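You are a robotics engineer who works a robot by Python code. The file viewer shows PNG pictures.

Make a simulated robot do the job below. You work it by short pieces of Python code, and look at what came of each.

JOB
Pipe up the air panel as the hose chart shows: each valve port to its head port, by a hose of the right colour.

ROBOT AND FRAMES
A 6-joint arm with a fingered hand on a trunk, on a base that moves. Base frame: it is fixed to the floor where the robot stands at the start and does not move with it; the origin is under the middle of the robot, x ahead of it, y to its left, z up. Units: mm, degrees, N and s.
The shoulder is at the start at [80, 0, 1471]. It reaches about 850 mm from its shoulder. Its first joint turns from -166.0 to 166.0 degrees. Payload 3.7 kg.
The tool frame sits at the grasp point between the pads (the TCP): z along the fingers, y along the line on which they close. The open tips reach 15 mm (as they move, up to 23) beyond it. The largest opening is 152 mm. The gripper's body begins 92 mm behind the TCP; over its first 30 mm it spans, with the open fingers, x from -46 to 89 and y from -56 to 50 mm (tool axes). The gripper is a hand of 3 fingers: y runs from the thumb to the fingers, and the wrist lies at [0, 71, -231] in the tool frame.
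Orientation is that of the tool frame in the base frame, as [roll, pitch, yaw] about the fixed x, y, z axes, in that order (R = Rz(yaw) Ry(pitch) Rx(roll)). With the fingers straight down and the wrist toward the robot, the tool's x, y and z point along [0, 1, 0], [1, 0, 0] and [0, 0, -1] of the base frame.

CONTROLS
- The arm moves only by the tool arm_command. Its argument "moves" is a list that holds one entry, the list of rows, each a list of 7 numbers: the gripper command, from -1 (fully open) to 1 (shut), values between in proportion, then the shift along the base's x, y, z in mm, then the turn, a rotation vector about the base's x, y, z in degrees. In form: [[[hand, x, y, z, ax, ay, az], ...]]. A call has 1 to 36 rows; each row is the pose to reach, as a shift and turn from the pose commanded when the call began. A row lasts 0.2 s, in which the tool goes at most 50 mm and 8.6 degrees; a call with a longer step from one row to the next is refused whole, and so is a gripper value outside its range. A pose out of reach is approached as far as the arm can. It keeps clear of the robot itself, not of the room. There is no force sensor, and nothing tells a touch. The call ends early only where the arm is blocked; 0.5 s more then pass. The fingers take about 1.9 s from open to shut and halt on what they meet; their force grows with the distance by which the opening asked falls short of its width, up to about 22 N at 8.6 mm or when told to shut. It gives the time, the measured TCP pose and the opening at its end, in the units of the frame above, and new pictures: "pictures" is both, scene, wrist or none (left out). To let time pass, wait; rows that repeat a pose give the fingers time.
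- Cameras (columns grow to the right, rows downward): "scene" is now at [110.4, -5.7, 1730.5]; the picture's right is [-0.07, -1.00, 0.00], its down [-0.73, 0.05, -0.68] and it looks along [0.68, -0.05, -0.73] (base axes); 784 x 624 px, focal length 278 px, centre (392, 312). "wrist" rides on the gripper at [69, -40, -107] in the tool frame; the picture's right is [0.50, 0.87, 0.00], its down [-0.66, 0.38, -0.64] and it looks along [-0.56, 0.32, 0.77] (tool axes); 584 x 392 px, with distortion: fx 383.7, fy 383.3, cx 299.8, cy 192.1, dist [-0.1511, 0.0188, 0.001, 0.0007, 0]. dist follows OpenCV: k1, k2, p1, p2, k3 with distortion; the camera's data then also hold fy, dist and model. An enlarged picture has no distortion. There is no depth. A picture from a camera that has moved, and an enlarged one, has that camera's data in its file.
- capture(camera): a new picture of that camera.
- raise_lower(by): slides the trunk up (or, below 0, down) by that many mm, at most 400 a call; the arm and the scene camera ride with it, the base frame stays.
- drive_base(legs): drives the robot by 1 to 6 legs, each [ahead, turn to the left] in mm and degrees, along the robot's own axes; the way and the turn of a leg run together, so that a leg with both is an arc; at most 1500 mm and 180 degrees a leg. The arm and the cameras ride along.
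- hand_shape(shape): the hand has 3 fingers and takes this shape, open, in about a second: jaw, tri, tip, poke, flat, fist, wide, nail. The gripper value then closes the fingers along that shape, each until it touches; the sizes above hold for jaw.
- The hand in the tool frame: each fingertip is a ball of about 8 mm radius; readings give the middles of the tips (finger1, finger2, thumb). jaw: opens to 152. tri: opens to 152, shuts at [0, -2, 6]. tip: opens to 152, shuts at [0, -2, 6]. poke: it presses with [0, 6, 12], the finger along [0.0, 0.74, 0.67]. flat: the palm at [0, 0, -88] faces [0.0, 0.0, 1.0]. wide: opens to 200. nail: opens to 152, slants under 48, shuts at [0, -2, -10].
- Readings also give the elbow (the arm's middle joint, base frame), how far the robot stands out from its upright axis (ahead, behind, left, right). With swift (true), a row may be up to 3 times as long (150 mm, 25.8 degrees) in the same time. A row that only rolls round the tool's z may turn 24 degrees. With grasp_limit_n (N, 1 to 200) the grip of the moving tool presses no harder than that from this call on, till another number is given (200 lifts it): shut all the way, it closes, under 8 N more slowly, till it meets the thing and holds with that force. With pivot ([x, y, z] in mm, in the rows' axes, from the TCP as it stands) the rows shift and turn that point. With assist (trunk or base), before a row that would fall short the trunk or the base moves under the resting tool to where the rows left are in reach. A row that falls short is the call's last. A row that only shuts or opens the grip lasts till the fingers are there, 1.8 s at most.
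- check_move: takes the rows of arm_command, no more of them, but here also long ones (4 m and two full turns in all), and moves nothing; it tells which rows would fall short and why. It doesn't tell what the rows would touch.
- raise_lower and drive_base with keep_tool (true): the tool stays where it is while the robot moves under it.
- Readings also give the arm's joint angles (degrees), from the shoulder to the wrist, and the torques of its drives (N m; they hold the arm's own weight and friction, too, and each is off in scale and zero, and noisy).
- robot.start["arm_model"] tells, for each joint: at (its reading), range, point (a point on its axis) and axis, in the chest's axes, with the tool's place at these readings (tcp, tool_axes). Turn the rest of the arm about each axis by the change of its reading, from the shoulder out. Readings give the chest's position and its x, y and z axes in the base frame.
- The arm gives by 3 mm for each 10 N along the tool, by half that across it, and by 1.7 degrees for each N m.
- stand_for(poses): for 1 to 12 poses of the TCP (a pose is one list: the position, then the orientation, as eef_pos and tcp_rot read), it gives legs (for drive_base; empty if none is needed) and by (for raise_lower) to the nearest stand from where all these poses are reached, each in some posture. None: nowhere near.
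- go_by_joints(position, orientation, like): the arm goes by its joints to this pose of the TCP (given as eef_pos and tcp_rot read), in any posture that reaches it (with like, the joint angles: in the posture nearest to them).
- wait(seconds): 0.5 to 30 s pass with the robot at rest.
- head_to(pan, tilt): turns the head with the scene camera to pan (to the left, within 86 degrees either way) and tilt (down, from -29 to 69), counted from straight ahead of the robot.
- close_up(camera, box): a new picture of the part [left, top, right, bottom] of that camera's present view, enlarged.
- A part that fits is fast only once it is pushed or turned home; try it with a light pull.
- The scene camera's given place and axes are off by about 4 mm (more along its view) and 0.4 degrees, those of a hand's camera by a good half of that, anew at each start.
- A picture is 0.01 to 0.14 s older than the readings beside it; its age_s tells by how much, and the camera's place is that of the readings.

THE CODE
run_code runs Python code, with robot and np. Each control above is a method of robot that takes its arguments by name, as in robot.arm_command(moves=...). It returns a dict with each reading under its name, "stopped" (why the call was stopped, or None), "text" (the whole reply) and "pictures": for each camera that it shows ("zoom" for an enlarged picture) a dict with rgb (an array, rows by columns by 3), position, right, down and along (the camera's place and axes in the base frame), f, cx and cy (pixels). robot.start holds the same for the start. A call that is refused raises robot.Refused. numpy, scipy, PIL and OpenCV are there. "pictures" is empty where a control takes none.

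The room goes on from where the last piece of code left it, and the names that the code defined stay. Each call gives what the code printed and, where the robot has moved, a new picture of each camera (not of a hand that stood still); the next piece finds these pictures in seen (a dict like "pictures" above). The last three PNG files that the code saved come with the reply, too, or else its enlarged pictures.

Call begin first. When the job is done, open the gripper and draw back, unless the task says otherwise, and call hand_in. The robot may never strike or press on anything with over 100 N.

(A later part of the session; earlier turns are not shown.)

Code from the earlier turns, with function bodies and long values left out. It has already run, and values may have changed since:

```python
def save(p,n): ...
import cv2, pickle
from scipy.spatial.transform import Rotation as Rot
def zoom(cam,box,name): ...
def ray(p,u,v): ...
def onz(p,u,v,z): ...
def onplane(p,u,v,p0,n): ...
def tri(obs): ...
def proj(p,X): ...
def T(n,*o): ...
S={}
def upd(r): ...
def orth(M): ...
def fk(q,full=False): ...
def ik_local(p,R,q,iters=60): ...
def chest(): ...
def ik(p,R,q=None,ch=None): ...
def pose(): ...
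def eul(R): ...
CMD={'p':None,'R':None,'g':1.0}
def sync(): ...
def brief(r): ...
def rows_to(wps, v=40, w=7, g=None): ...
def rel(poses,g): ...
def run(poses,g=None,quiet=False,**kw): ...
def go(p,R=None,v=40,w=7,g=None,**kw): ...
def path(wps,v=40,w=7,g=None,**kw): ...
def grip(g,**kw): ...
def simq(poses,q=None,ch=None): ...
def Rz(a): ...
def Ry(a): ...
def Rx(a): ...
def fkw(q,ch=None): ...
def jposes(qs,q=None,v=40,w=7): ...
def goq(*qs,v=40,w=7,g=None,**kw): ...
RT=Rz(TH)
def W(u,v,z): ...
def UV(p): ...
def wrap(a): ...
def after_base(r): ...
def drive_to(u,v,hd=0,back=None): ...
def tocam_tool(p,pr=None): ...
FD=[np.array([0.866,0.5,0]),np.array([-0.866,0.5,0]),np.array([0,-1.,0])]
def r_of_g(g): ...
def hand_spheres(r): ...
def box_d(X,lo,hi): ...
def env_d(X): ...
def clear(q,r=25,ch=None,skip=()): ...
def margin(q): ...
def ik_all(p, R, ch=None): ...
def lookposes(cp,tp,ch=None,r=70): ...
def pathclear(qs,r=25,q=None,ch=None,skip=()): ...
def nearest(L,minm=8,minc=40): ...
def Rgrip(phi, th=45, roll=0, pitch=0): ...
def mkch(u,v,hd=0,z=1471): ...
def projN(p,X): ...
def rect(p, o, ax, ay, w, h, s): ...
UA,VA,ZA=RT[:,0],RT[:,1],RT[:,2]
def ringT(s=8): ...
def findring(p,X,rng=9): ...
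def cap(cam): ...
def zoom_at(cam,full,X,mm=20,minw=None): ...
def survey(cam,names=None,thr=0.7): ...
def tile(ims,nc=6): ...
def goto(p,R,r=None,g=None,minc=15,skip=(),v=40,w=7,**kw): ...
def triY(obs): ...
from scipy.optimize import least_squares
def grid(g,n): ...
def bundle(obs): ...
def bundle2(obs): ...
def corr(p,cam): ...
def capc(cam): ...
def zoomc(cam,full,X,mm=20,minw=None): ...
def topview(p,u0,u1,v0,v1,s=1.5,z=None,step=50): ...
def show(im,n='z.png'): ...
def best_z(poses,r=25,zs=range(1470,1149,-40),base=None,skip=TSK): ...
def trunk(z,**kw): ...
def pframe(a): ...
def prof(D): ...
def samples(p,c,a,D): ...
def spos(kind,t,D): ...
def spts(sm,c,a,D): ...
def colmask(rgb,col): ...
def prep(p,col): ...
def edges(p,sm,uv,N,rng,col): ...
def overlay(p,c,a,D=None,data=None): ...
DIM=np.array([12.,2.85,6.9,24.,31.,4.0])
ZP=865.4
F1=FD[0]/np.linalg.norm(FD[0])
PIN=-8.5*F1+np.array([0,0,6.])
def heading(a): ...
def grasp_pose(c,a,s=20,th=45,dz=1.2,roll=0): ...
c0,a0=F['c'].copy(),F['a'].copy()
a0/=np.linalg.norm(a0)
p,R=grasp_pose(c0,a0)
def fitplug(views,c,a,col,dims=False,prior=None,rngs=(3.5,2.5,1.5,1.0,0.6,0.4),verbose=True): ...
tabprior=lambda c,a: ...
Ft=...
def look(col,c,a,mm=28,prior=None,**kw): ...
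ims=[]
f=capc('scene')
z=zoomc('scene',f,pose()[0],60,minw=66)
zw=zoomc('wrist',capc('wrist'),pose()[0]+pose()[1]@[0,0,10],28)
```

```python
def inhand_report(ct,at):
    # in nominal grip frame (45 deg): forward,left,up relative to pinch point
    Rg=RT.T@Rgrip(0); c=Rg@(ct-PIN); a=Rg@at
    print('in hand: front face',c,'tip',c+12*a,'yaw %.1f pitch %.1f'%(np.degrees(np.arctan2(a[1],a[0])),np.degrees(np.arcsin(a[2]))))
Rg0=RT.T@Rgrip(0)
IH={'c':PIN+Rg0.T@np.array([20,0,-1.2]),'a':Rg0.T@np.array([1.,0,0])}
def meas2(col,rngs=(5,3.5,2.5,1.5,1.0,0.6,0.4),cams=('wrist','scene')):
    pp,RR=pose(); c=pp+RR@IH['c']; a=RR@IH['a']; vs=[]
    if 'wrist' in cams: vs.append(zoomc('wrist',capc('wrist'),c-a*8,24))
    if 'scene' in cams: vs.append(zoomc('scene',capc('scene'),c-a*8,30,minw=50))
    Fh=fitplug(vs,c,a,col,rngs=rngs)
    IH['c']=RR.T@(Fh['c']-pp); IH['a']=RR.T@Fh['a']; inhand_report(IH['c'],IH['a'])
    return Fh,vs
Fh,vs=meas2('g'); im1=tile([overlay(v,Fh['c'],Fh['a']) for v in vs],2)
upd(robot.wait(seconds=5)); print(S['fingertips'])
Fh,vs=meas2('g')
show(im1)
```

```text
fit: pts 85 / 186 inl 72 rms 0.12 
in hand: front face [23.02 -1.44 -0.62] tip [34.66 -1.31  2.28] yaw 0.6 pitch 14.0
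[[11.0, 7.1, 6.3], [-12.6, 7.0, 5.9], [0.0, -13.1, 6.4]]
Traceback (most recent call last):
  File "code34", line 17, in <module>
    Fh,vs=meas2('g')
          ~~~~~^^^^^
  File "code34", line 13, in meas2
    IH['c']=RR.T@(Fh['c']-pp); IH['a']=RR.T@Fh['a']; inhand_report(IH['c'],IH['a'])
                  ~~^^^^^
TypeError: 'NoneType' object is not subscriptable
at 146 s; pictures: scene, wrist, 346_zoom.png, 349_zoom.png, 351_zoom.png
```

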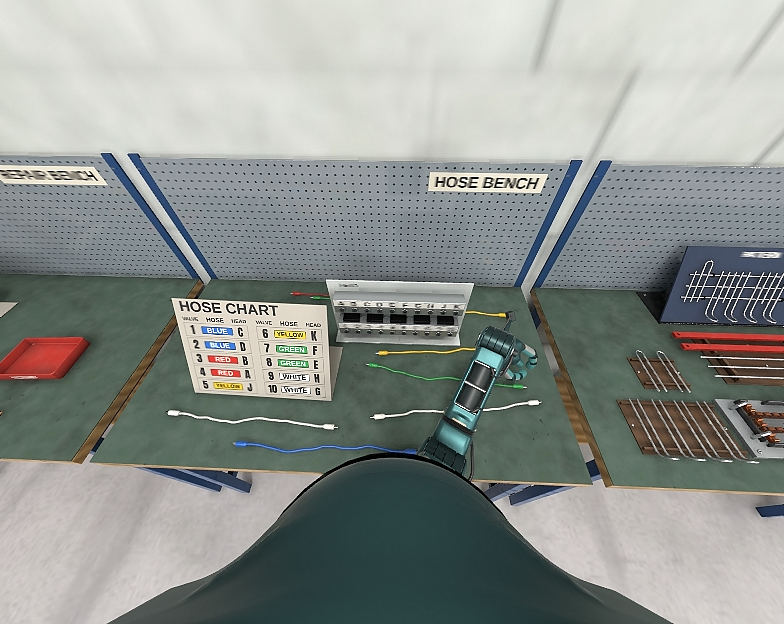

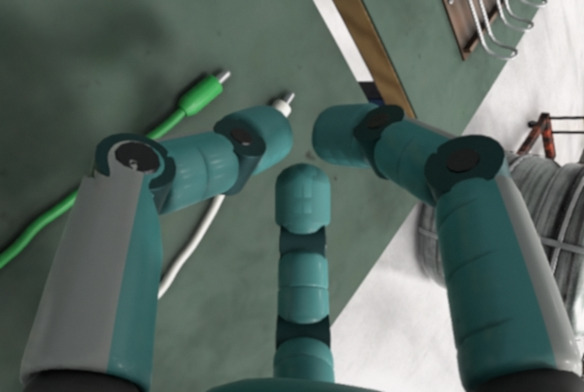

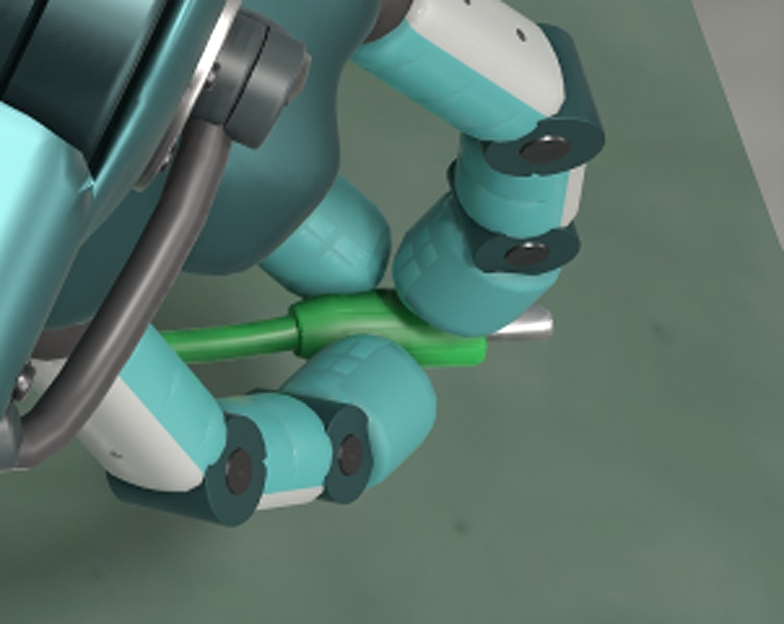

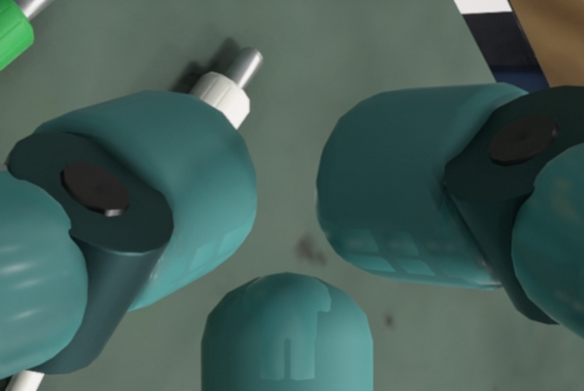

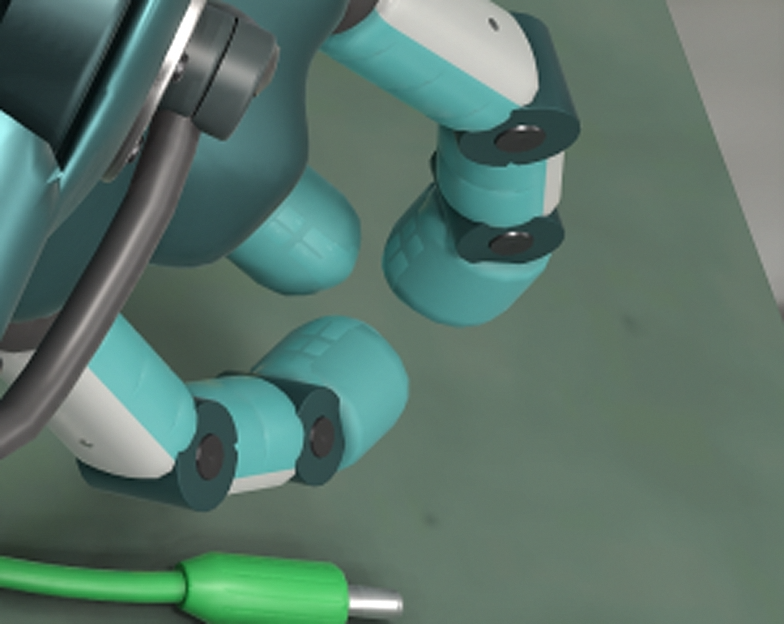

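```python
sc=capc('scene'); Cs=sc['position']; X=W(880,-250,1250); d=(X-Cs)/np.linalg.norm(X-Cs)
best=[]
for sg in(1,-1):
  xt=d*sg; e1=np.cross(xt,[0,0,1]); e1/=np.linalg.norm(e1); e2=np.cross(xt,e1)
  for an in range(0,360,15):
    zt=np.cos(np.radians(an))*e1+np.sin(np.radians(an))*e2; Rr=np.c_[xt,np.cross(zt,xt),zt]
    for q in ik_all(X,Rr):
        if margin(q)>5 and abs(q[0])<90: best.append((sg,an,q,Rr,clear(q,30)))
for b in best: print(b[0],b[1],b[2],b[4])
show(np.zeros((8,8,3),np.uint8))
```

```text
1 150 [  52.43   50.61    0.     62.37  103.65 -102.94  160.34] (201.7, 'cam', 'plate')
1 165 [ 55.11  40.79   0.    72.45 109.69 -91.02 161.91] (200.4, 'j2', 'topman')
1 180 [ 56.4   30.82   0.    81.33 115.03 -78.31 160.9 ] (196.3, 'j2', 'topman')
1 195 [ 55.84  20.99   0.    88.92 121.27 -64.9  156.72] (187.4, 'fore', 'table')
1 210 [ 52.75  11.81   0.    95.01 131.25 -51.05 147.26] (163.8, 'fore', 'table')
1 225 [ 46.34   4.14   0.    99.36 -28.87  38.55 -53.06] (150.9, 'fore', 'table')
1 225 [ 46.34   4.14   0.    99.36 151.13 -38.55 126.94] (150.9, 'fore', 'table')
1 240 [ 36.3   -0.83   0.   101.75   7.48  34.29 -90.29] (145.4, 'fore', 'table')
1 255 [  23.95   -1.95    0.    102.05   41.2    45.15 -125.03] (142.2, 'fore', 'table')
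1 255 [  23.95   -1.95    0.    102.05 -138.8   -45.15   54.97] (142.2, 'fore', 'table')
1 270 [  12.34    1.12    0.    100.23 -121.65  -63.78   36.87] (141.0, 'fore', 'table')
1 285 [   3.9     7.55    0.     96.4  -113.24  -82.64   28.  ] (150.3, 'fore', 'table')
1 300 [  -0.94   16.07    0.     90.76 -108.07  -99.51   23.73] (140.4, 'wrist', 'topman')
-1 150 [   1.43   52.92    0.     57.42 -103.97 -105.61 -158.23] (139.2, 'wrist', 'plate')
-1 165 [  -1.35   42.98    0.     68.06 -110.53  -93.83 -160.61] (114.3, 'wrist', 'plate')
-1 180 [  -2.83   32.93    0.     77.49 -116.06  -81.2  -160.36] (113.5, 'wrist', 'plate')
-1 195 [  -2.57   22.99    0.     85.68 -122.06  -67.85 -157.12] (121.4, 'wrist', 'topman')
-1 210 [   0.06   13.6     0.     92.47 -131.02  -53.94 -149.19] (150.0, 'wrist', 'topman')
-1 225 [ 5.84  5.53  0.   97.63 31.75 40.77 48.12] (146.4, 'fore', 'table')
-1 225 [   5.84    5.53    0.     97.63 -148.25  -40.77 -131.88] (146.4, 'fore', 'table')
-1 240 [ 15.26  -0.1    0.   100.93  -1.75  34.02  82.32] (140.7, 'fore', 'table')
-1 255 [ 27.39  -2.07   0.   102.18 -38.26  42.12 119.79] (143.0, 'fore', 'table')
-1 255 [ 27.39  -2.07   0.   102.18 141.74 -42.12 -60.21] (143.0, 'fore', 'table')
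-1 270 [ 39.37   0.19   0.   101.3  121.92 -60.02 -39.32] (146.5, 'fore', 'table')
-1 285 [ 48.46   6.03   0.    98.35 112.47 -79.1  -29.03] (153.5, 'fore', 'table')
-1 300 [ 53.89  14.22   0.    93.5  107.1  -96.36 -23.82] (169.1, 'fore', 'table')
at 146 s; pictures: z.png
```

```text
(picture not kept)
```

```python
BF=[np.c_[f/np.linalg.norm(f),np.cross([0,0,1],f/np.linalg.norm(f)),[0,0,1]] for f in FD]
X=W(860,-330,1200); d=(X-Cs)/np.linalg.norm(X-Cs); best=[]
for k in range(3):
 for sg in(1,-1):
  l=d*sg; e1=np.cross(l,[0,0,1]); e1/=np.linalg.norm(e1); e2=np.cross(l,e1)
  for an in range(0,360,15):
    zt=np.cos(np.radians(an))*e1+np.sin(np.radians(an))*e2; Rr=np.c_[np.cross(l,zt),l,zt]@BF[k].T
    for q in ik_all(X,Rr):
        if margin(q)>5 and abs(q[0])<90 and abs(q[4])<90 and q[5]<-20: best.append((k,sg,an,q,Rr,clear(q,30)))
best.sort(key=lambda b:np.abs(b[3]-S['joint angles']).sum())
for b in best[:6]: print(b[:4],b[5])
b=best[0]; goto(X,b[4],g=0.7); k=b[0]; ims=[]
for sh in('tri','nail'):
    upd(robot.hand_shape(shape=sh)); grip(0.72); print(S['fingertips'])
    pp,RR=pose(); z=zoomc('scene',capc('scene'),pp+RR@(FD[k]*25+[0,0,-15]),45,minw=50)
    im=np.ascontiguousarray(rect(z,pp+RR@(FD[k]*25+[0,0,-15]),RR@FD[k],RR@[0,0,1],90,80,6))
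    for r_ in range(-20,71,10):
        for z_ in range(-50,21,10): cv2.drawMarker(im,(int((r_+20)*6),int((z_+55)*6)),(255,0,0) if r_==0 or z_==0 else (0,0,0),0,5,1)
    ims.append(im)
show(tile(ims,2))
```

```text
(1, 1, 345, array([  6.21,  25.13,   0.  ,  86.64, -81.08, -75.41, 137.1 ])) (120.3, 'flange', 'topman')
(0, -1, 225, array([  6.91,  17.14,   0.  ,  92.6 , -77.73, -86.84,  73.15])) (89.0, 'cam', 'topman')
(1, 1, 330, array([  7.24,  15.63,   0.  ,  93.66, -83.37, -61.77, 131.87])) (126.8, 'body', 'topman')
(0, -1, 240, array([ 10.17,   8.18,   0.  ,  98.58, -80.98, -71.36,  67.91])) (105.9, 'cam', 'topman')
(0, -1, 210, array([  6.25,  26.69,   0.  ,  85.4 , -73.13, -99.46,  79.67])) (82.6, 'cam', 'topman')
(1, 1, 315, array([ 11.01,   6.83,   0.  ,  99.42, -84.87, -45.45, 127.22])) (139.8, 'body', 'topman')
t 148.6 stop None pos [786.2, -477.9, 1201.3] rot [57.4, -70.2, -5.0] w 23.2 q [5.9, 25.1, 0.0, 86.9, -81.2, -75.8, 137.0]
t 151.9 stop None pos [786.1, -477.9, 1201.0] rot [57.6, -70.1, -5.1] w 23.2 q [6.0, 25.0, 0.0, 86.8, -81.2, -75.7, 137.0]
[[14.6, 7.9, 5.2], [-13.2, 8.5, 5.5], [-0.7, -19.0, 6.3]]
t 156.0 stop None pos [786.1, -477.9, 1201.0] rot [57.6, -70.1, -5.1] w 20.6 q [6.0, 25.0, 0.0, 86.8, -81.2, -75.7, 137.0]
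[[16.1, 9.3, -10.1], [-15.9, 8.5, -10.3], [-0.6, -19.1, -9.7]]
at 156 s; pictures: scene, wrist, z.png
```

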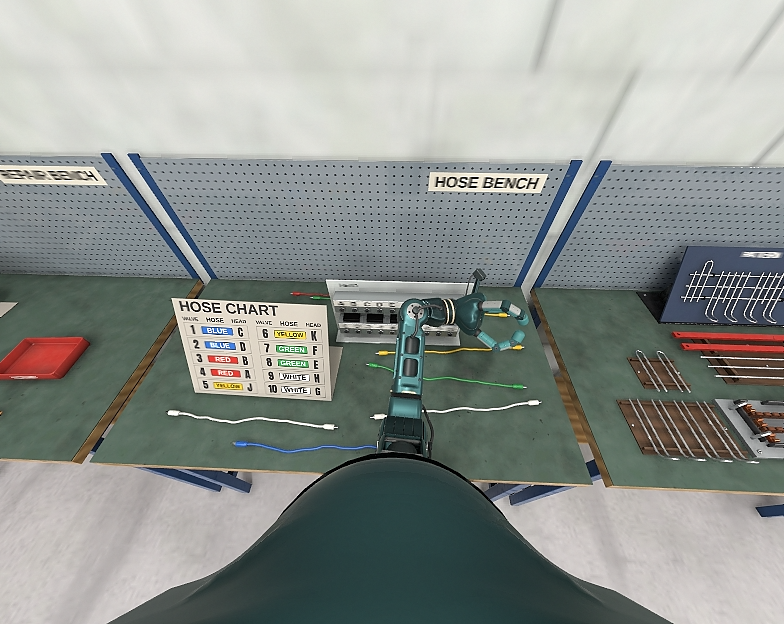

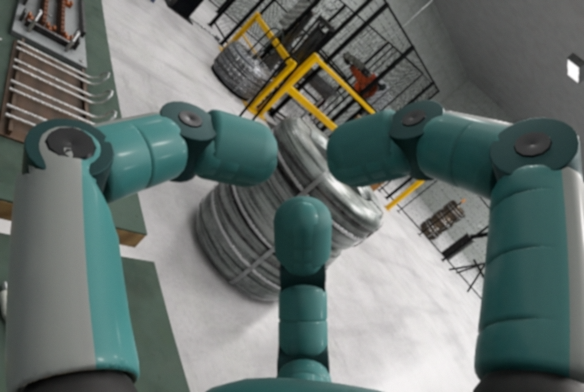

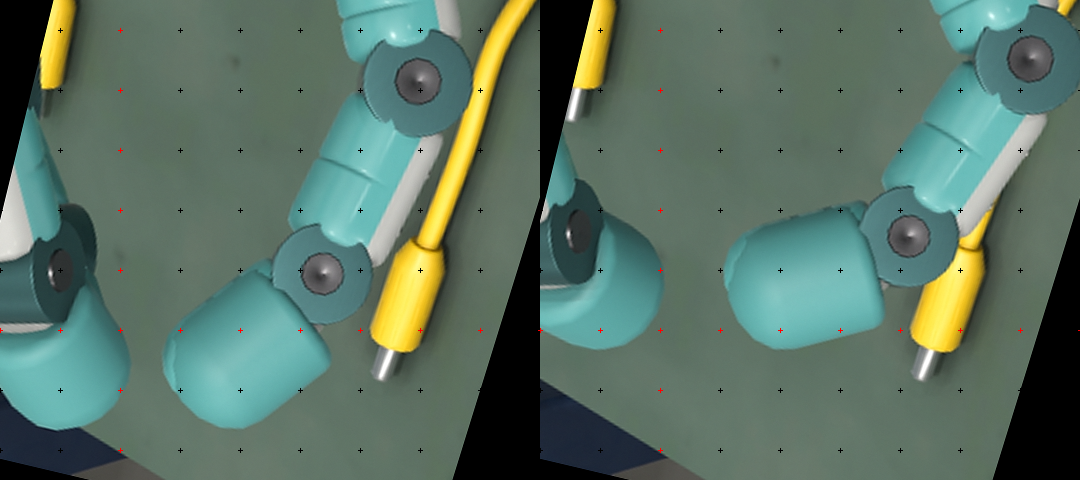

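```python
NB=[1]
_run=run
def sync():
    CMD['p'],CMD['R']=pose(); NB[0]=1
def debias():
    NB[0]+=1; al=max(1/NB[0],0.3); pp,RR=pose()
    CMD['p']=CMD['p']+al*(pp-CMD['p']); CMD['R']=Rot.from_rotvec(al*Rot.from_matrix(RR@CMD['R'].T).as_rotvec()).as_matrix()@CMD['R']
def scene_top(u0,u1,v0,v1,s=1.5):
    f=capc('scene'); c=projN(f,[W(u,v,ZP) for u in(u0,u1) for v in(v0,v1)]); lo=np.maximum(c.min(0),0); hi=np.minimum(c.max(0),[784,624])
    z=corr(robot.close_up(camera='scene',box=[int(lo[0]),int(lo[1]),int(hi[0]),int(hi[1])])['pictures']['zoom'],'scene')
    return topview(z,u0,u1,v0,v1,s,z=ZP)
ZT=860.;ZP=866.8
show(scene_top(620,1100,-620,150,1.3))
```

```text
at 156 s; pictures: z.png
```

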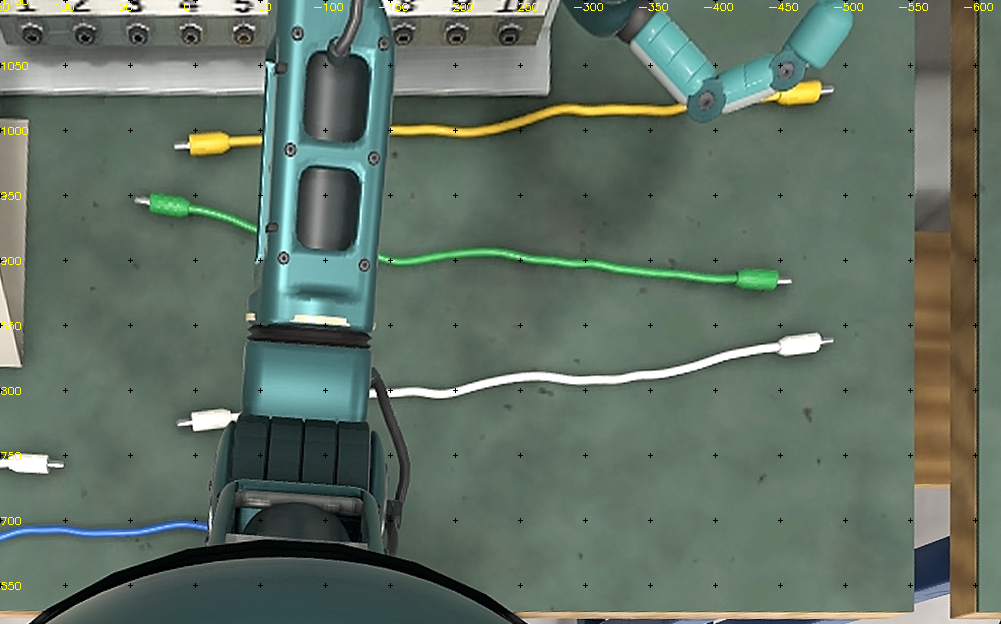

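```python
def hd2a(h): return RT@np.array([np.cos(np.radians(h)),np.sin(np.radians(h)),0])
def gpose(c,a,s,th,zt,dz,r=17,roll=0):
    R=Rgrip(heading(a),th,roll); return c-a*s+[0,0,dz]-R@(-0.5*r*F1+np.array([0,0,zt])),R
c0,a0=W(885,-447,ZP),hd2a(-94)
p,R=gpose(c0,a0,19,30,-10,3)
goto(p+[0,0,70],R,g=0.55); debias()
go(p+[0,0,25]+UA*8,R,v=15); debias()
Ft,z=look('g',c0,a0,prior=tabprior); print(UV(Ft['c']),heading(Ft['a'])); im1=overlay(z,Ft['c'],Ft['a'])
c0,a0=Ft['c'],Ft['a']; p,R=gpose(c0,a0,19,30,-10,3)
go(p+[0,0,14],R,v=8,g=0.6); debias()
for dz in(10,8,6,4,2,0):
    go(p+[0,0,dz],R,v=8,quiet=True); e=UV(pose()[0]-CMD['p']); print(dz,e,S['joint torques'][1:4],S['fingertips'])
    if e[2]>2: break
show(tile([im1,zoomc('wrist',capc('wrist'),c0-a0*10,28)['rgb']],2))
```

```text
t 158.8 stop None pos [788.6, -592.8, 937.1] rot [163.6, -25.4, -70.7] w 32.8 q [40.7, 30.2, 0.0, 72.0, 14.1, -70.9, 105.2]
t 160.7 stop None pos [800.6, -596.3, 889.1] rot [163.9, -25.6, -70.5] w 32.8 q [40.0, 32.1, 0.0, 58.6, 15.5, -59.5, 102.2]
fit: pts 90 / 93 inl 87 rms 0.1 
[ 883.92 -445.44  866.8 ] -93.39027045776086
t 161.6 stop None pos [790.2, -591.4, 879.8] rot [164.0, -25.6, -70.0] w 29.6 q [40.7, 30.2, 0.0, 59.8, 16.3, -59.0, 100.7]
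10 [ 0.81 -0.93 -0.5 ] [14.36, 0.26, 6.28] [[20.5, 12.3, -9.6], [-19.8, 12.1, -10.4], [-0.9, -22.1, -10.3]]
8 [-0.01  0.24 -1.6 ] [14.86, 0.06, 5.98] [[20.5, 12.3, -9.6], [-19.8, 12.1, -10.4], [-0.9, -22.1, -10.3]]
6 [0.03 0.04 0.  ] [14.87, 0.27, 5.89] [[20.5, 12.3, -9.6], [-19.8, 12.1, -10.4], [-0.9, -22.1, -10.3]]
4 [-0.45 -0.14  1.6 ] [14.87, 0.14, 5.82] [[20.5, 12.3, -9.6], [-19.8, 12.1, -10.4], [-0.9, -22.1, -10.3]]
2 [ 1.98 -0.61 -0.5 ] [14.58, 0.15, 6.14] [[20.5, 12.3, -9.6], [-19.8, 12.1, -10.4], [-0.9, -22.1, -10.3]]
0 [ 1.62 -0.88  0.6 ] [13.48, 0.02, 5.0] [[20.5, 12.3, -9.6], [-19.8, 12.1, -10.4], [-0.9, -22.1, -10.3]]
at 165 s; pictures: scene, wrist, z.png
```

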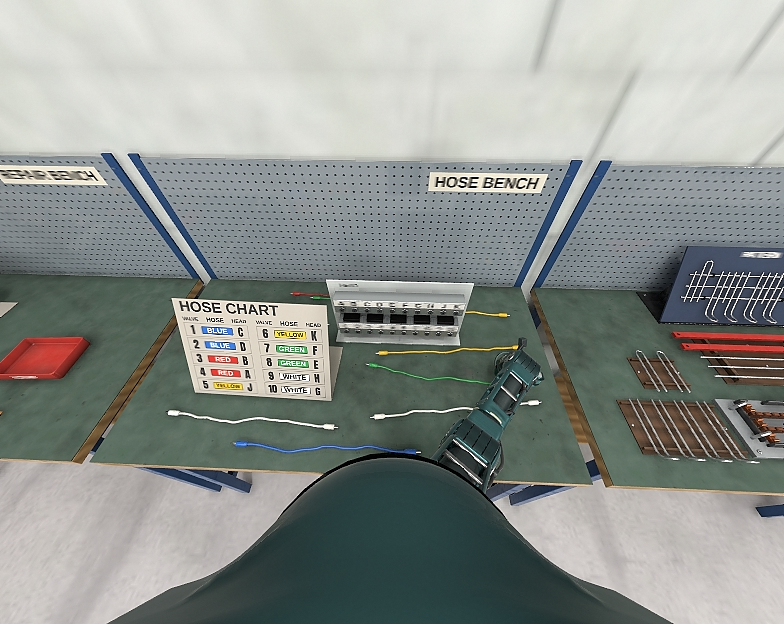

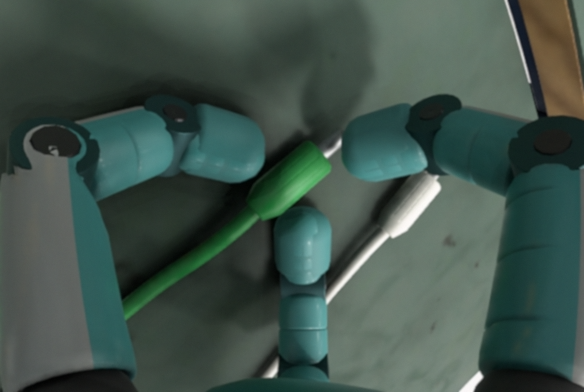

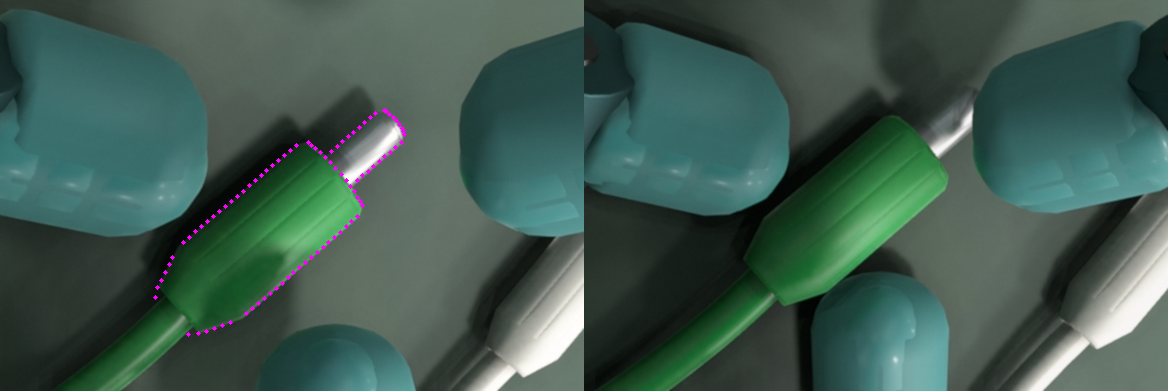

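```python
def wz(mm=28):
    pp,RR=pose(); return zoomc('wrist',capc('wrist'),pp+RR@[0,0,ZOFF[0]],mm)
ZOFF=[-6]
ims=[]
go(p+[0,0,-2],R,g=1.0,grasp_limit_n=5); grip(1.0); ims.append(wz()['rgb']); print(S['fingertips'])
go(p+[0,0,25],R,v=6); ims.append(wz()['rgb']); print(S['fingertips'])
for i in range(2):
    upd(robot.wait(seconds=5)); ims.append(wz()['rgb']); print(S['fingertips'],S['grip_width'])
show(tile(ims,2))
```

```text
t 165.8 stop None pos [791.0, -591.0, 865.2] rot [164.0, -25.5, -70.0] w 18.9 q [40.8, 31.1, 0.0, 55.0, 17.1, -55.5, 99.3]
t 166.4 stop None pos [791.9, -591.2, 865.5] rot [164.0, -25.6, -69.9] w 15.3 q [40.8, 31.1, 0.0, 55.0, 17.0, -55.4, 99.3]
[[13.1, 6.8, -10.6], [-12.7, 7.8, -10.4], [0.3, -15.2, -11.0]]
t 167.8 stop None pos [790.3, -591.3, 891.4] rot [164.0, -25.6, -69.9] w 15.2 q [40.8, 29.7, 0.0, 63.0, 16.0, -61.7, 101.4]
[[11.8, 7.0, -10.5], [-12.7, 7.8, -10.4], [0.7, -15.9, -9.8]]
[[11.8, 7.0, -10.5], [-12.9, 8.2, -10.5], [0.1, -15.9, -10.8]] 15.5
[[11.8, 7.0, -10.5], [-12.6, 7.0, -9.7], [0.0, -16.1, -9.8]] 14.4
at 178 s; pictures: scene, wrist, z.png
```

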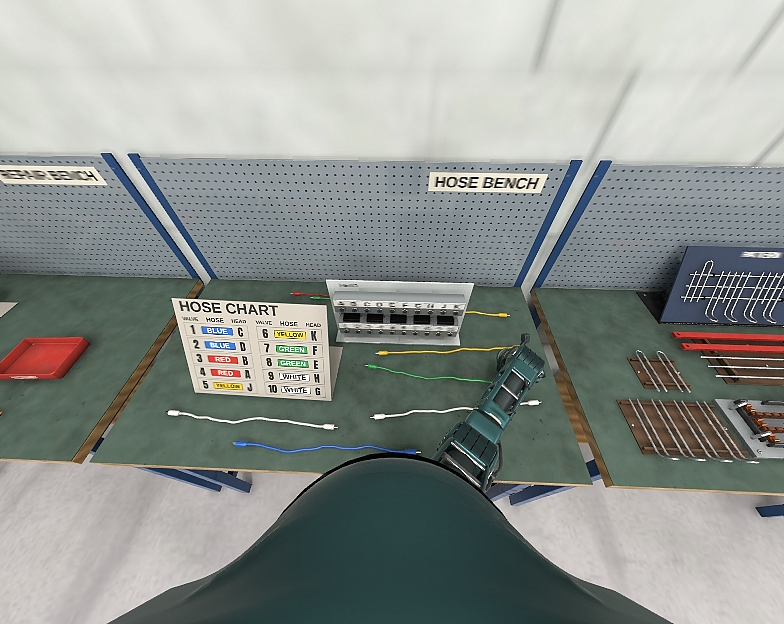

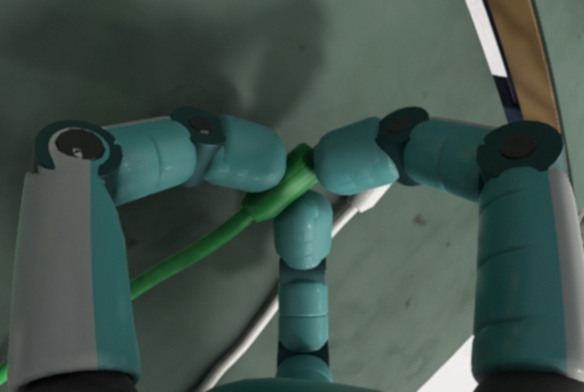

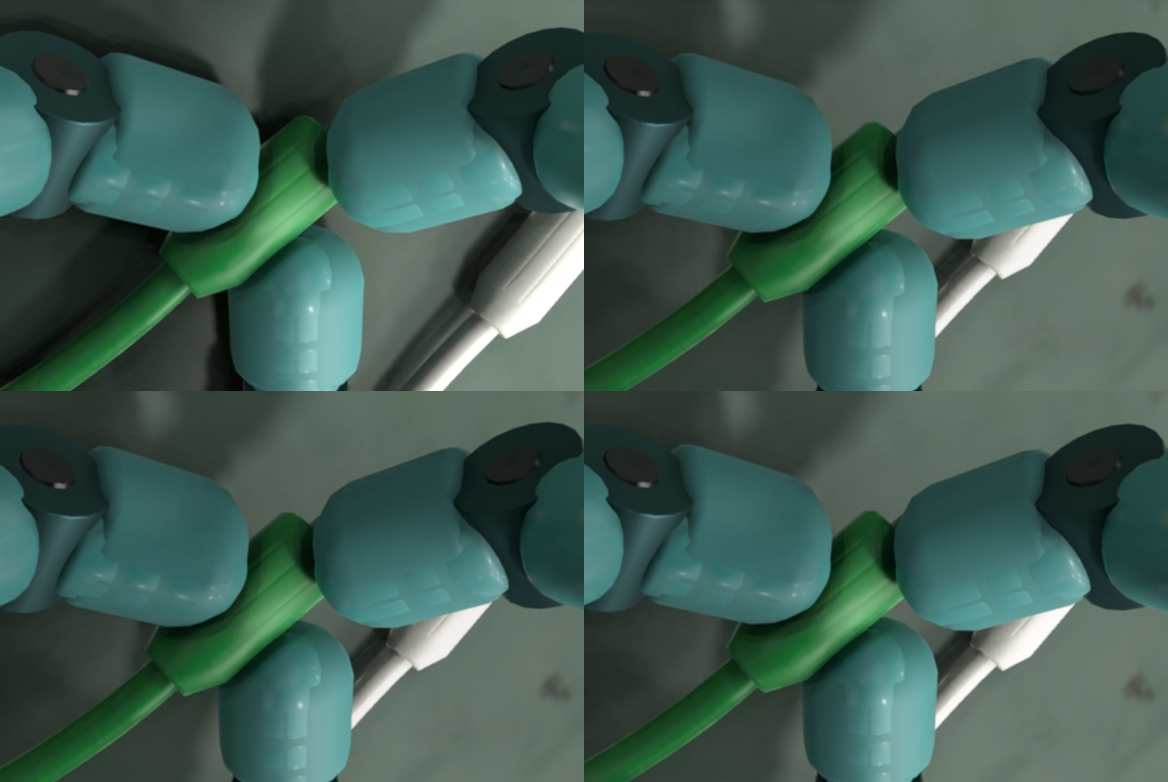

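```python
ims=[]
go(p+[0,0,16],R,v=6,quiet=True)
for lim in(8,12,16,22):
    grip(1.0,grasp_limit_n=lim,quiet=True); upd(robot.wait(seconds=2)); ims.append(wz()['rgb']); print(lim,S['fingertips'],S['grip_width'])
    if S['grip_width']<8: break
show(tile(ims,2))
```

```text
8 [[11.8, 7.0, -10.5], [-12.8, 6.6, -11.5], [0.1, -15.1, -10.6]] 14.5
12 [[10.9, 6.2, -11.3], [-11.6, 7.0, -9.6], [0.1, -15.1, -10.6]] 13.6
16 [[10.9, 6.2, -11.3], [-13.5, 6.8, -9.9], [0.2, -14.9, -9.6]] 13.5
22 [[10.9, 6.2, -11.3], [-13.5, 6.8, -9.9], [0.2, -14.9, -9.6]] 13.2
at 191 s; pictures: scene, wrist, z.png
```

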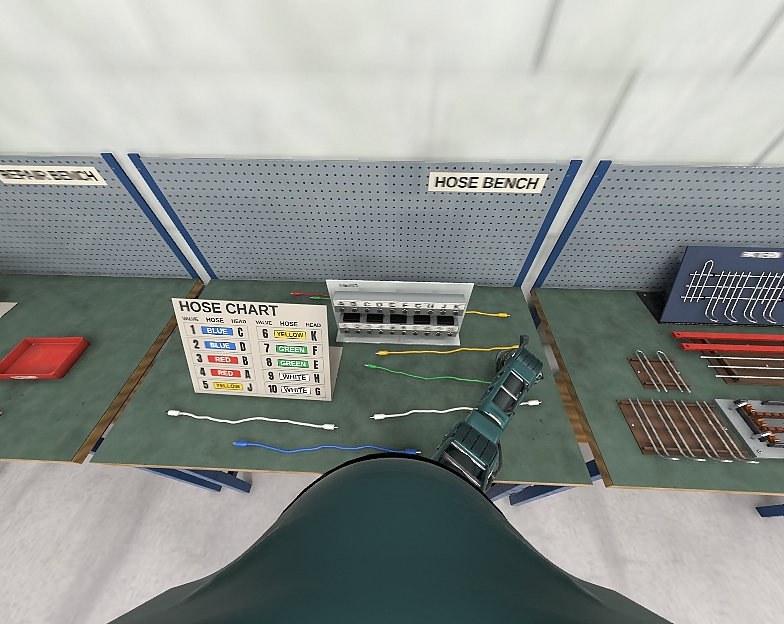

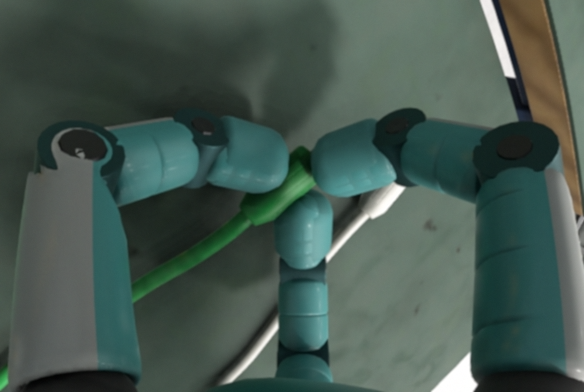

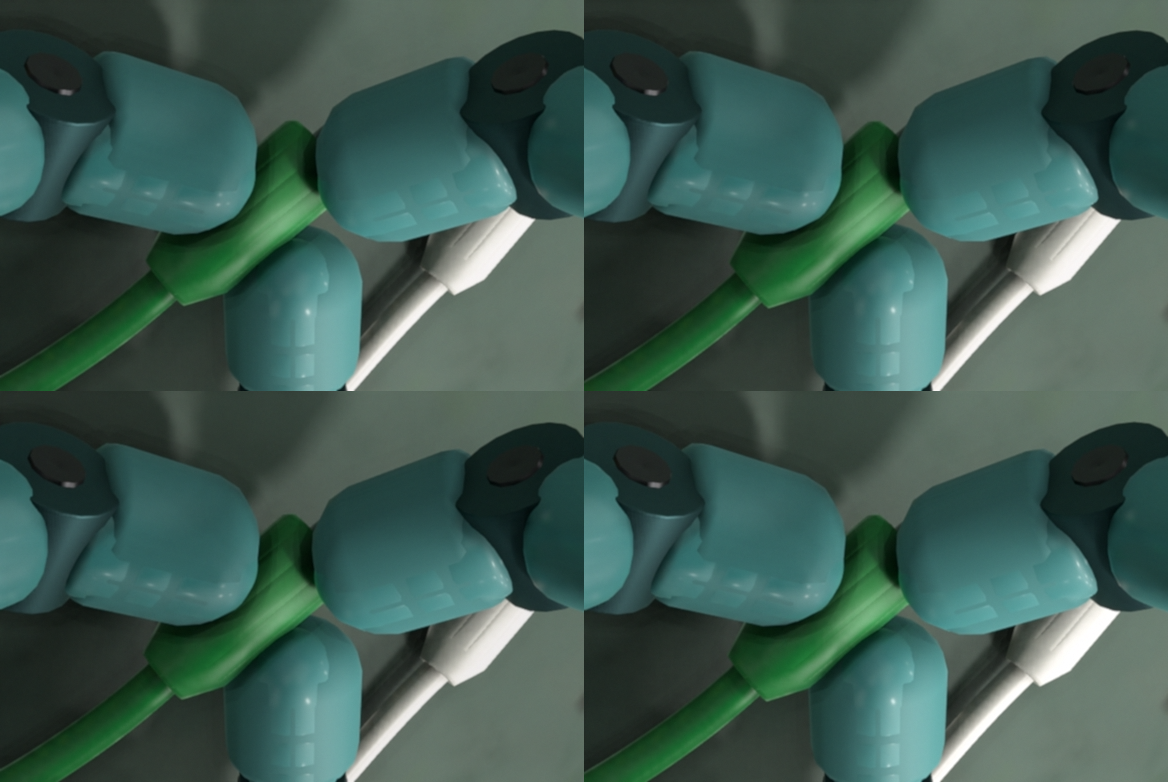

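```python
go(p+[0,0,1],R,v=5,quiet=True); grip(0.6,quiet=True); go(p+[0,0,100],R,v=25,quiet=True); debias()
upd(robot.hand_shape(shape='tri')); grip(0.6,quiet=True); ZOFF[0]=10
p,R=gpose(c0,a0,19,55,6,3)
goto(p+[0,0,25]+UA*8,R,g=0.6,minc=5); debias()
Ft,z=look('g',c0,a0,prior=tabprior); print(UV(Ft['c']),heading(Ft['a'])); im1=overlay(z,Ft['c'],Ft['a'])
c0,a0=Ft['c'],Ft['a']; p,R=gpose(c0,a0,19,55,6,3)
go(p+[0,0,14],R,v=8,g=0.65); debias()
for dz in(10,8,6,5,4,3,2,1,0,-1):
    go(p+[0,0,dz],R,v=8,quiet=True); e=UV(pose()[0]-CMD['p']); print(dz,e,S['joint torques'][1:6],S['fingertips'][1:])
    if dz==10: t0=S['joint torques'][1]+S['joint torques'][3]
    if S['joint torques'][1]+S['joint torques'][3]<t0-3: break
show(tile([im1,zoomc('wrist',capc('wrist'),c0-a0*10,28)['rgb']],2))
```

```text
t 199.6 stop None pos [802.9, -580.7, 907.1] rot [143.9, -45.2, -58.2] w 28.9 q [29.2, 22.3, 0.0, 66.8, -14.8, -45.7, 115.0]
fit: pts 75 / 89 inl 74 rms 0.11 
[ 884.94 -442.77  866.8 ] -93.23887682924382
t 200.4 stop None pos [794.1, -576.1, 895.9] rot [144.1, -45.1, -58.3] w 25.6 q [29.4, 20.8, 0.0, 66.8, -14.8, -44.2, 115.2]
10 [ 0.21  0.7  -0.42] [12.98, 0.19, 5.97, -0.42, 0.58] [[-18.2, 11.5, 6.6], [0.2, -20.4, 6.3]]
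8 [ 0.71 -0.33 -0.12] [12.86, 0.22, 6.13, -0.39, 0.6] [[-18.2, 11.5, 6.6], [0.2, -20.4, 6.3]]
6 [-0.08  0.64 -0.82] [12.91, 0.15, 5.97, -0.38, 0.58] [[-18.2, 11.5, 6.6], [0.2, -20.4, 6.3]]
5 [ 0.26  1.52 -0.02] [12.87, 0.11, 5.88, -0.41, 0.59] [[-18.2, 11.5, 6.6], [0.2, -20.4, 6.3]]
4 [-0.52  1.37 -1.12] [12.9, 0.07, 5.81, -0.4, 0.57] [[-18.2, 11.5, 6.6], [0.2, -20.4, 6.3]]
3 [ 0.32  0.11 -1.12] [12.76, 0.13, 5.91, -0.39, 0.59] [[-18.2, 11.5, 6.6], [0.2, -20.4, 6.3]]
2 [-0.53  0.87 -0.02] [11.69, 0.25, 6.13, -0.21, 0.42] [[-18.2, 11.5, 6.6], [0.2, -20.4, 6.3]]
1 [-0.1   0.74  0.48] [11.25, 0.22, 4.85, 0.12, 0.47] [[-17.9, 11.5, 5.7], [0.2, -20.4, 6.3]]
0 [ 0.59 -0.25  1.28] [9.94, 0.13, 3.81, 0.51, 0.13] [[-18.0, 10.6, 6.4], [0.2, -20.4, 6.3]]
at 205 s; pictures: scene, wrist, z.png
```

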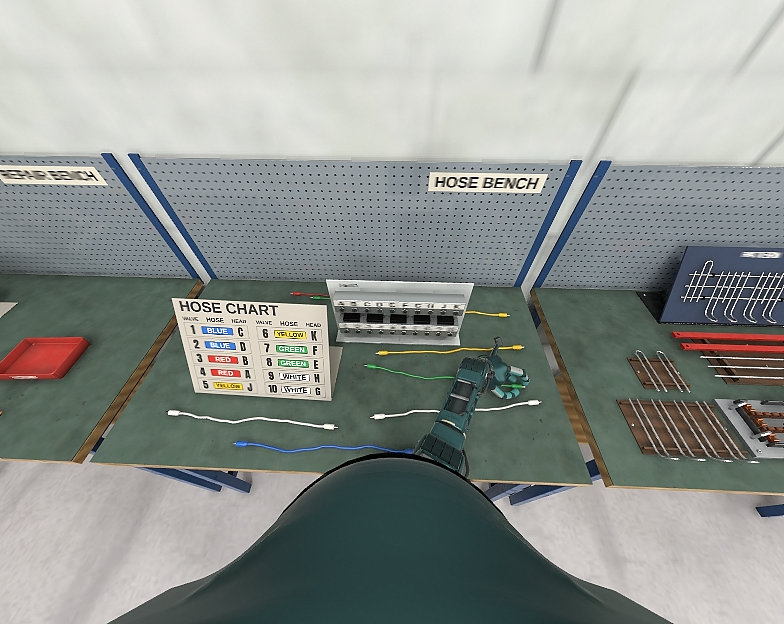

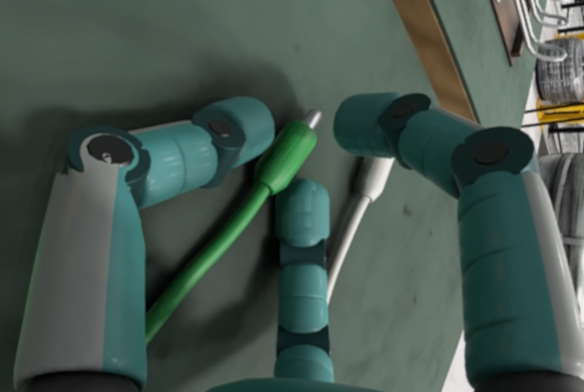

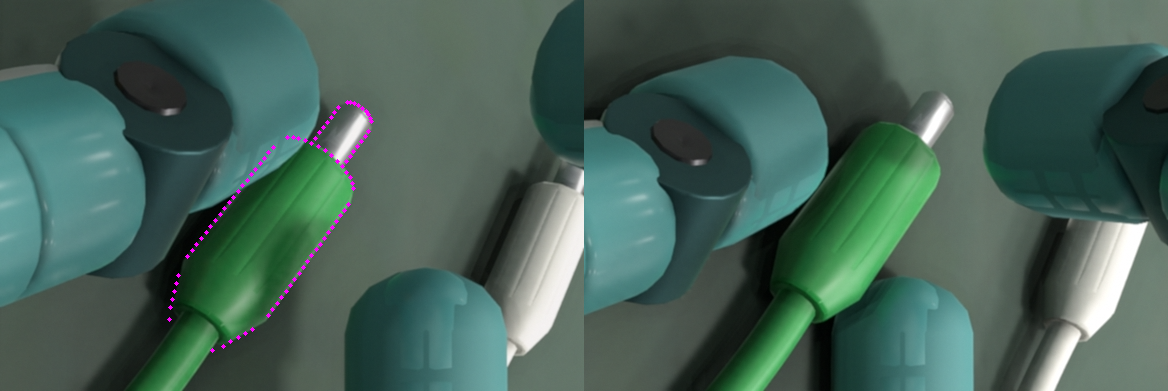

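```python
ims=[]
go(p+[0,0,-1.5],R,g=1.0,grasp_limit_n=5); grip(1.0); ims.append(wz()['rgb']); print(S['fingertips'])
go(p+[0,0,20],R,v=6); ims.append(wz()['rgb']); print(S['fingertips'])
for i in range(2):
    upd(robot.wait(seconds=5)); ims.append(wz()['rgb']); print(S['fingertips'],S['grip_width'])
show(tile(ims,2))
```

```text
t 205.9 stop None pos [794.6, -576.5, 879.3] rot [144.7, -45.6, -58.6] w 16.0 q [29.3, 21.4, 0.0, 61.9, -16.2, -39.6, 117.3]
t 206.9 stop None pos [794.3, -577.0, 878.8] rot [144.5, -45.6, -58.5] w 13.1 q [29.3, 21.4, 0.0, 61.8, -16.2, -39.5, 117.3]
[[4.6, 3.4, 4.6], [-12.1, 7.4, 4.8], [0.1, -16.0, 4.9]]
t 208.2 stop None pos [793.8, -574.1, 898.1] rot [144.8, -45.4, -58.7] w 1.9 q [29.2, 20.3, 0.0, 67.9, -14.6, -44.5, 115.4]
[[4.4, 3.3, 7.2], [-9.5, 5.7, 5.9], [0.6, -10.9, 6.5]]
[[4.2, 2.8, 6.9], [-7.3, 4.9, 7.3], [0.6, -8.7, 6.7]] 0.2
[[4.2, 2.8, 6.9], [-7.3, 4.9, 7.3], [0.6, -8.7, 6.7]] 0.2
at 218 s; pictures: scene, wrist, z.png
```

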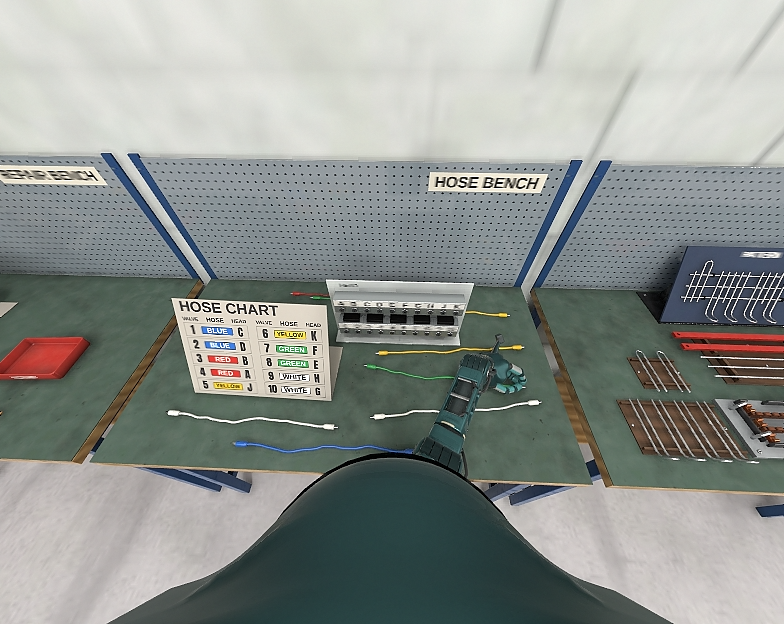

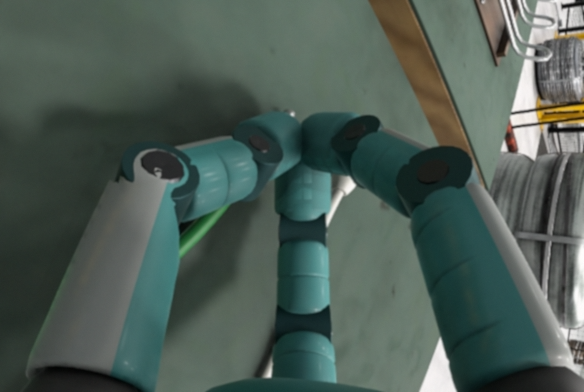

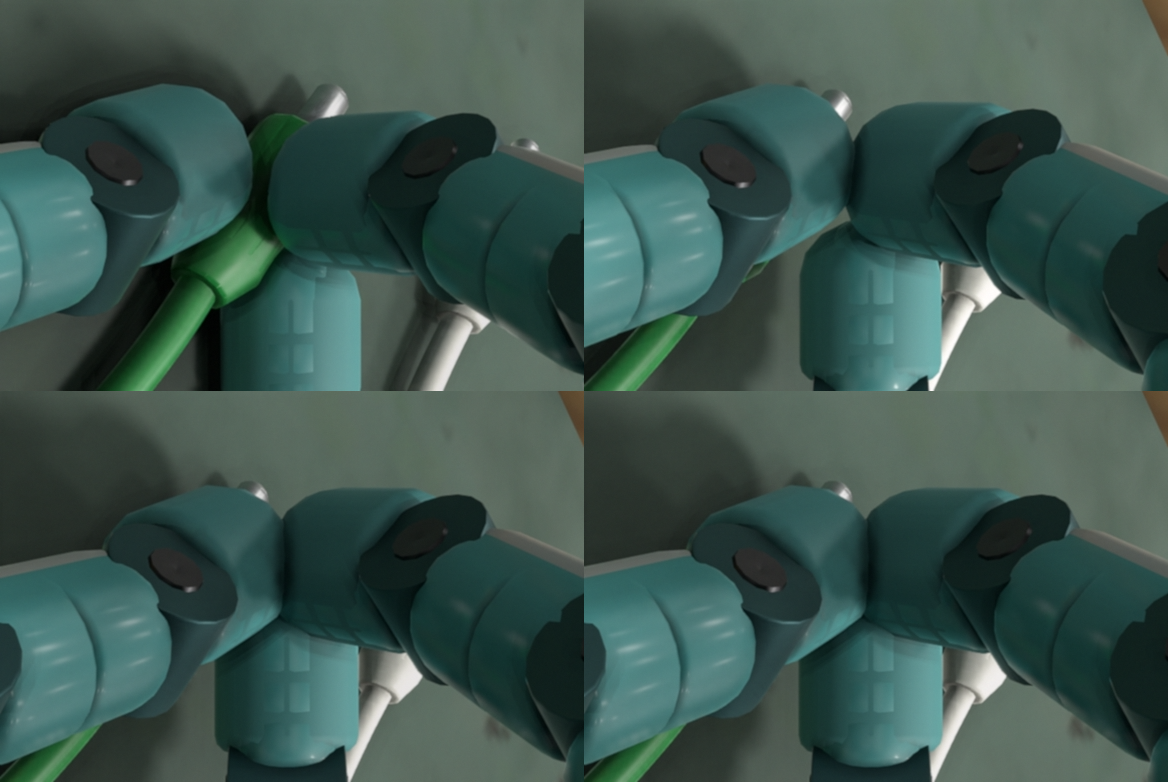

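```python
def tq(): return S['joint torques'][1]+S['joint torques'][3]
def touchdown(p,R,start=8,stop=-6,step=1.0,thr=2.0):
    go(p+[0,0,start+2],R,v=8,quiet=True); go(p+[0,0,start],R,v=4,quiet=True); t0=tq(); dz=start
    while dz>stop:
        dz-=step; go(p+[0,0,dz],R,v=8,quiet=True)
        if tq()<t0-thr: break
    print('touch at',dz,'dtq',round(tq()-t0,1),'meas dz',round(pose()[0][2]-p[2],1)); return dz
go(p+[0,0,100],R,v=25,quiet=True); debias()
upd(robot.hand_shape(shape='nail')); grip(0.6,quiet=True); ZOFF[0]=-6
p,R=gpose(c0,a0,22,37,-10,3)
goto(p+[0,0,25]+UA*10,R,g=0.6,minc=5); debias()
Ft,z=look('g',c0,a0,prior=tabprior); print(UV(Ft['c']),heading(Ft['a']))
c0,a0=Ft['c'],Ft['a']; p,R=gpose(c0,a0,22,37,-10,3)
go(p+[0,0,14],R,v=8,g=0.65); debias()
dz=touchdown(p,R,6)
ims=[]
go(p+[0,0,dz-1.5],R,g=1.0,grasp_limit_n=5); grip(1.0); ims.append(wz()['rgb']); print(S['fingertips'])
go(p+[0,0,20],R,v=4); ims.append(wz()['rgb']); print(S['fingertips'])
for lim in(10,22):
    grip(1.0,grasp_limit_n=lim,quiet=True); upd(robot.wait(seconds=3)); ims.append(wz()['rgb']); print(S['fingertips'],S['grip_width'])
show(tile(ims,2))
```

```text
t 224.2 stop None pos [802.4, -586.7, 891.2] rot [159.5, -31.5, -67.8] w 30.6 q [36.6, 28.1, 0.0, 63.5, 8.1, -56.0, 104.9]
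fit: pts 87 / 93 inl 87 rms 0.1 
[ 884.75 -442.57  866.81] -93.9340412788598
t 225.1 stop None pos [791.2, -586.3, 881.1] rot [159.4, -31.5, -68.3] w 26.6 q [37.4, 26.7, 0.0, 63.5, 8.5, -54.6, 104.2]
touch at 1.0 dtq -3.0 meas dz 3.4
t 229.3 stop None pos [792.7, -585.4, 868.3] rot [159.5, -31.4, -68.3] w 16.5 q [37.3, 27.5, 0.0, 59.2, 8.8, -51.4, 103.7]
t 230.2 stop None pos [793.0, -586.9, 868.8] rot [159.3, -31.4, -68.7] w 11.0 q [37.2, 27.6, 0.0, 59.0, 8.3, -51.2, 104.4]
[[7.7, 4.7, -11.6], [-14.2, 8.8, -7.9], [-0.8, -15.3, -8.5]]
t 231.8 stop None pos [794.7, -586.7, 886.8] rot [159.5, -31.5, -68.9] w 10.9 q [37.1, 27.0, 0.0, 64.1, 7.8, -55.4, 105.4]
[[9.8, 5.7, -9.2], [-13.7, 7.6, -9.7], [-0.3, -14.3, -9.5]]
[[6.7, 4.6, -12.9], [-12.9, 8.1, -9.0], [-0.3, -14.3, -9.5]] 10.3
[[6.4, 4.0, -11.5], [-12.0, 7.3, -12.2], [-1.2, -14.2, -10.2]] 8.6
at 240 s; pictures: scene, wrist, z.png
```

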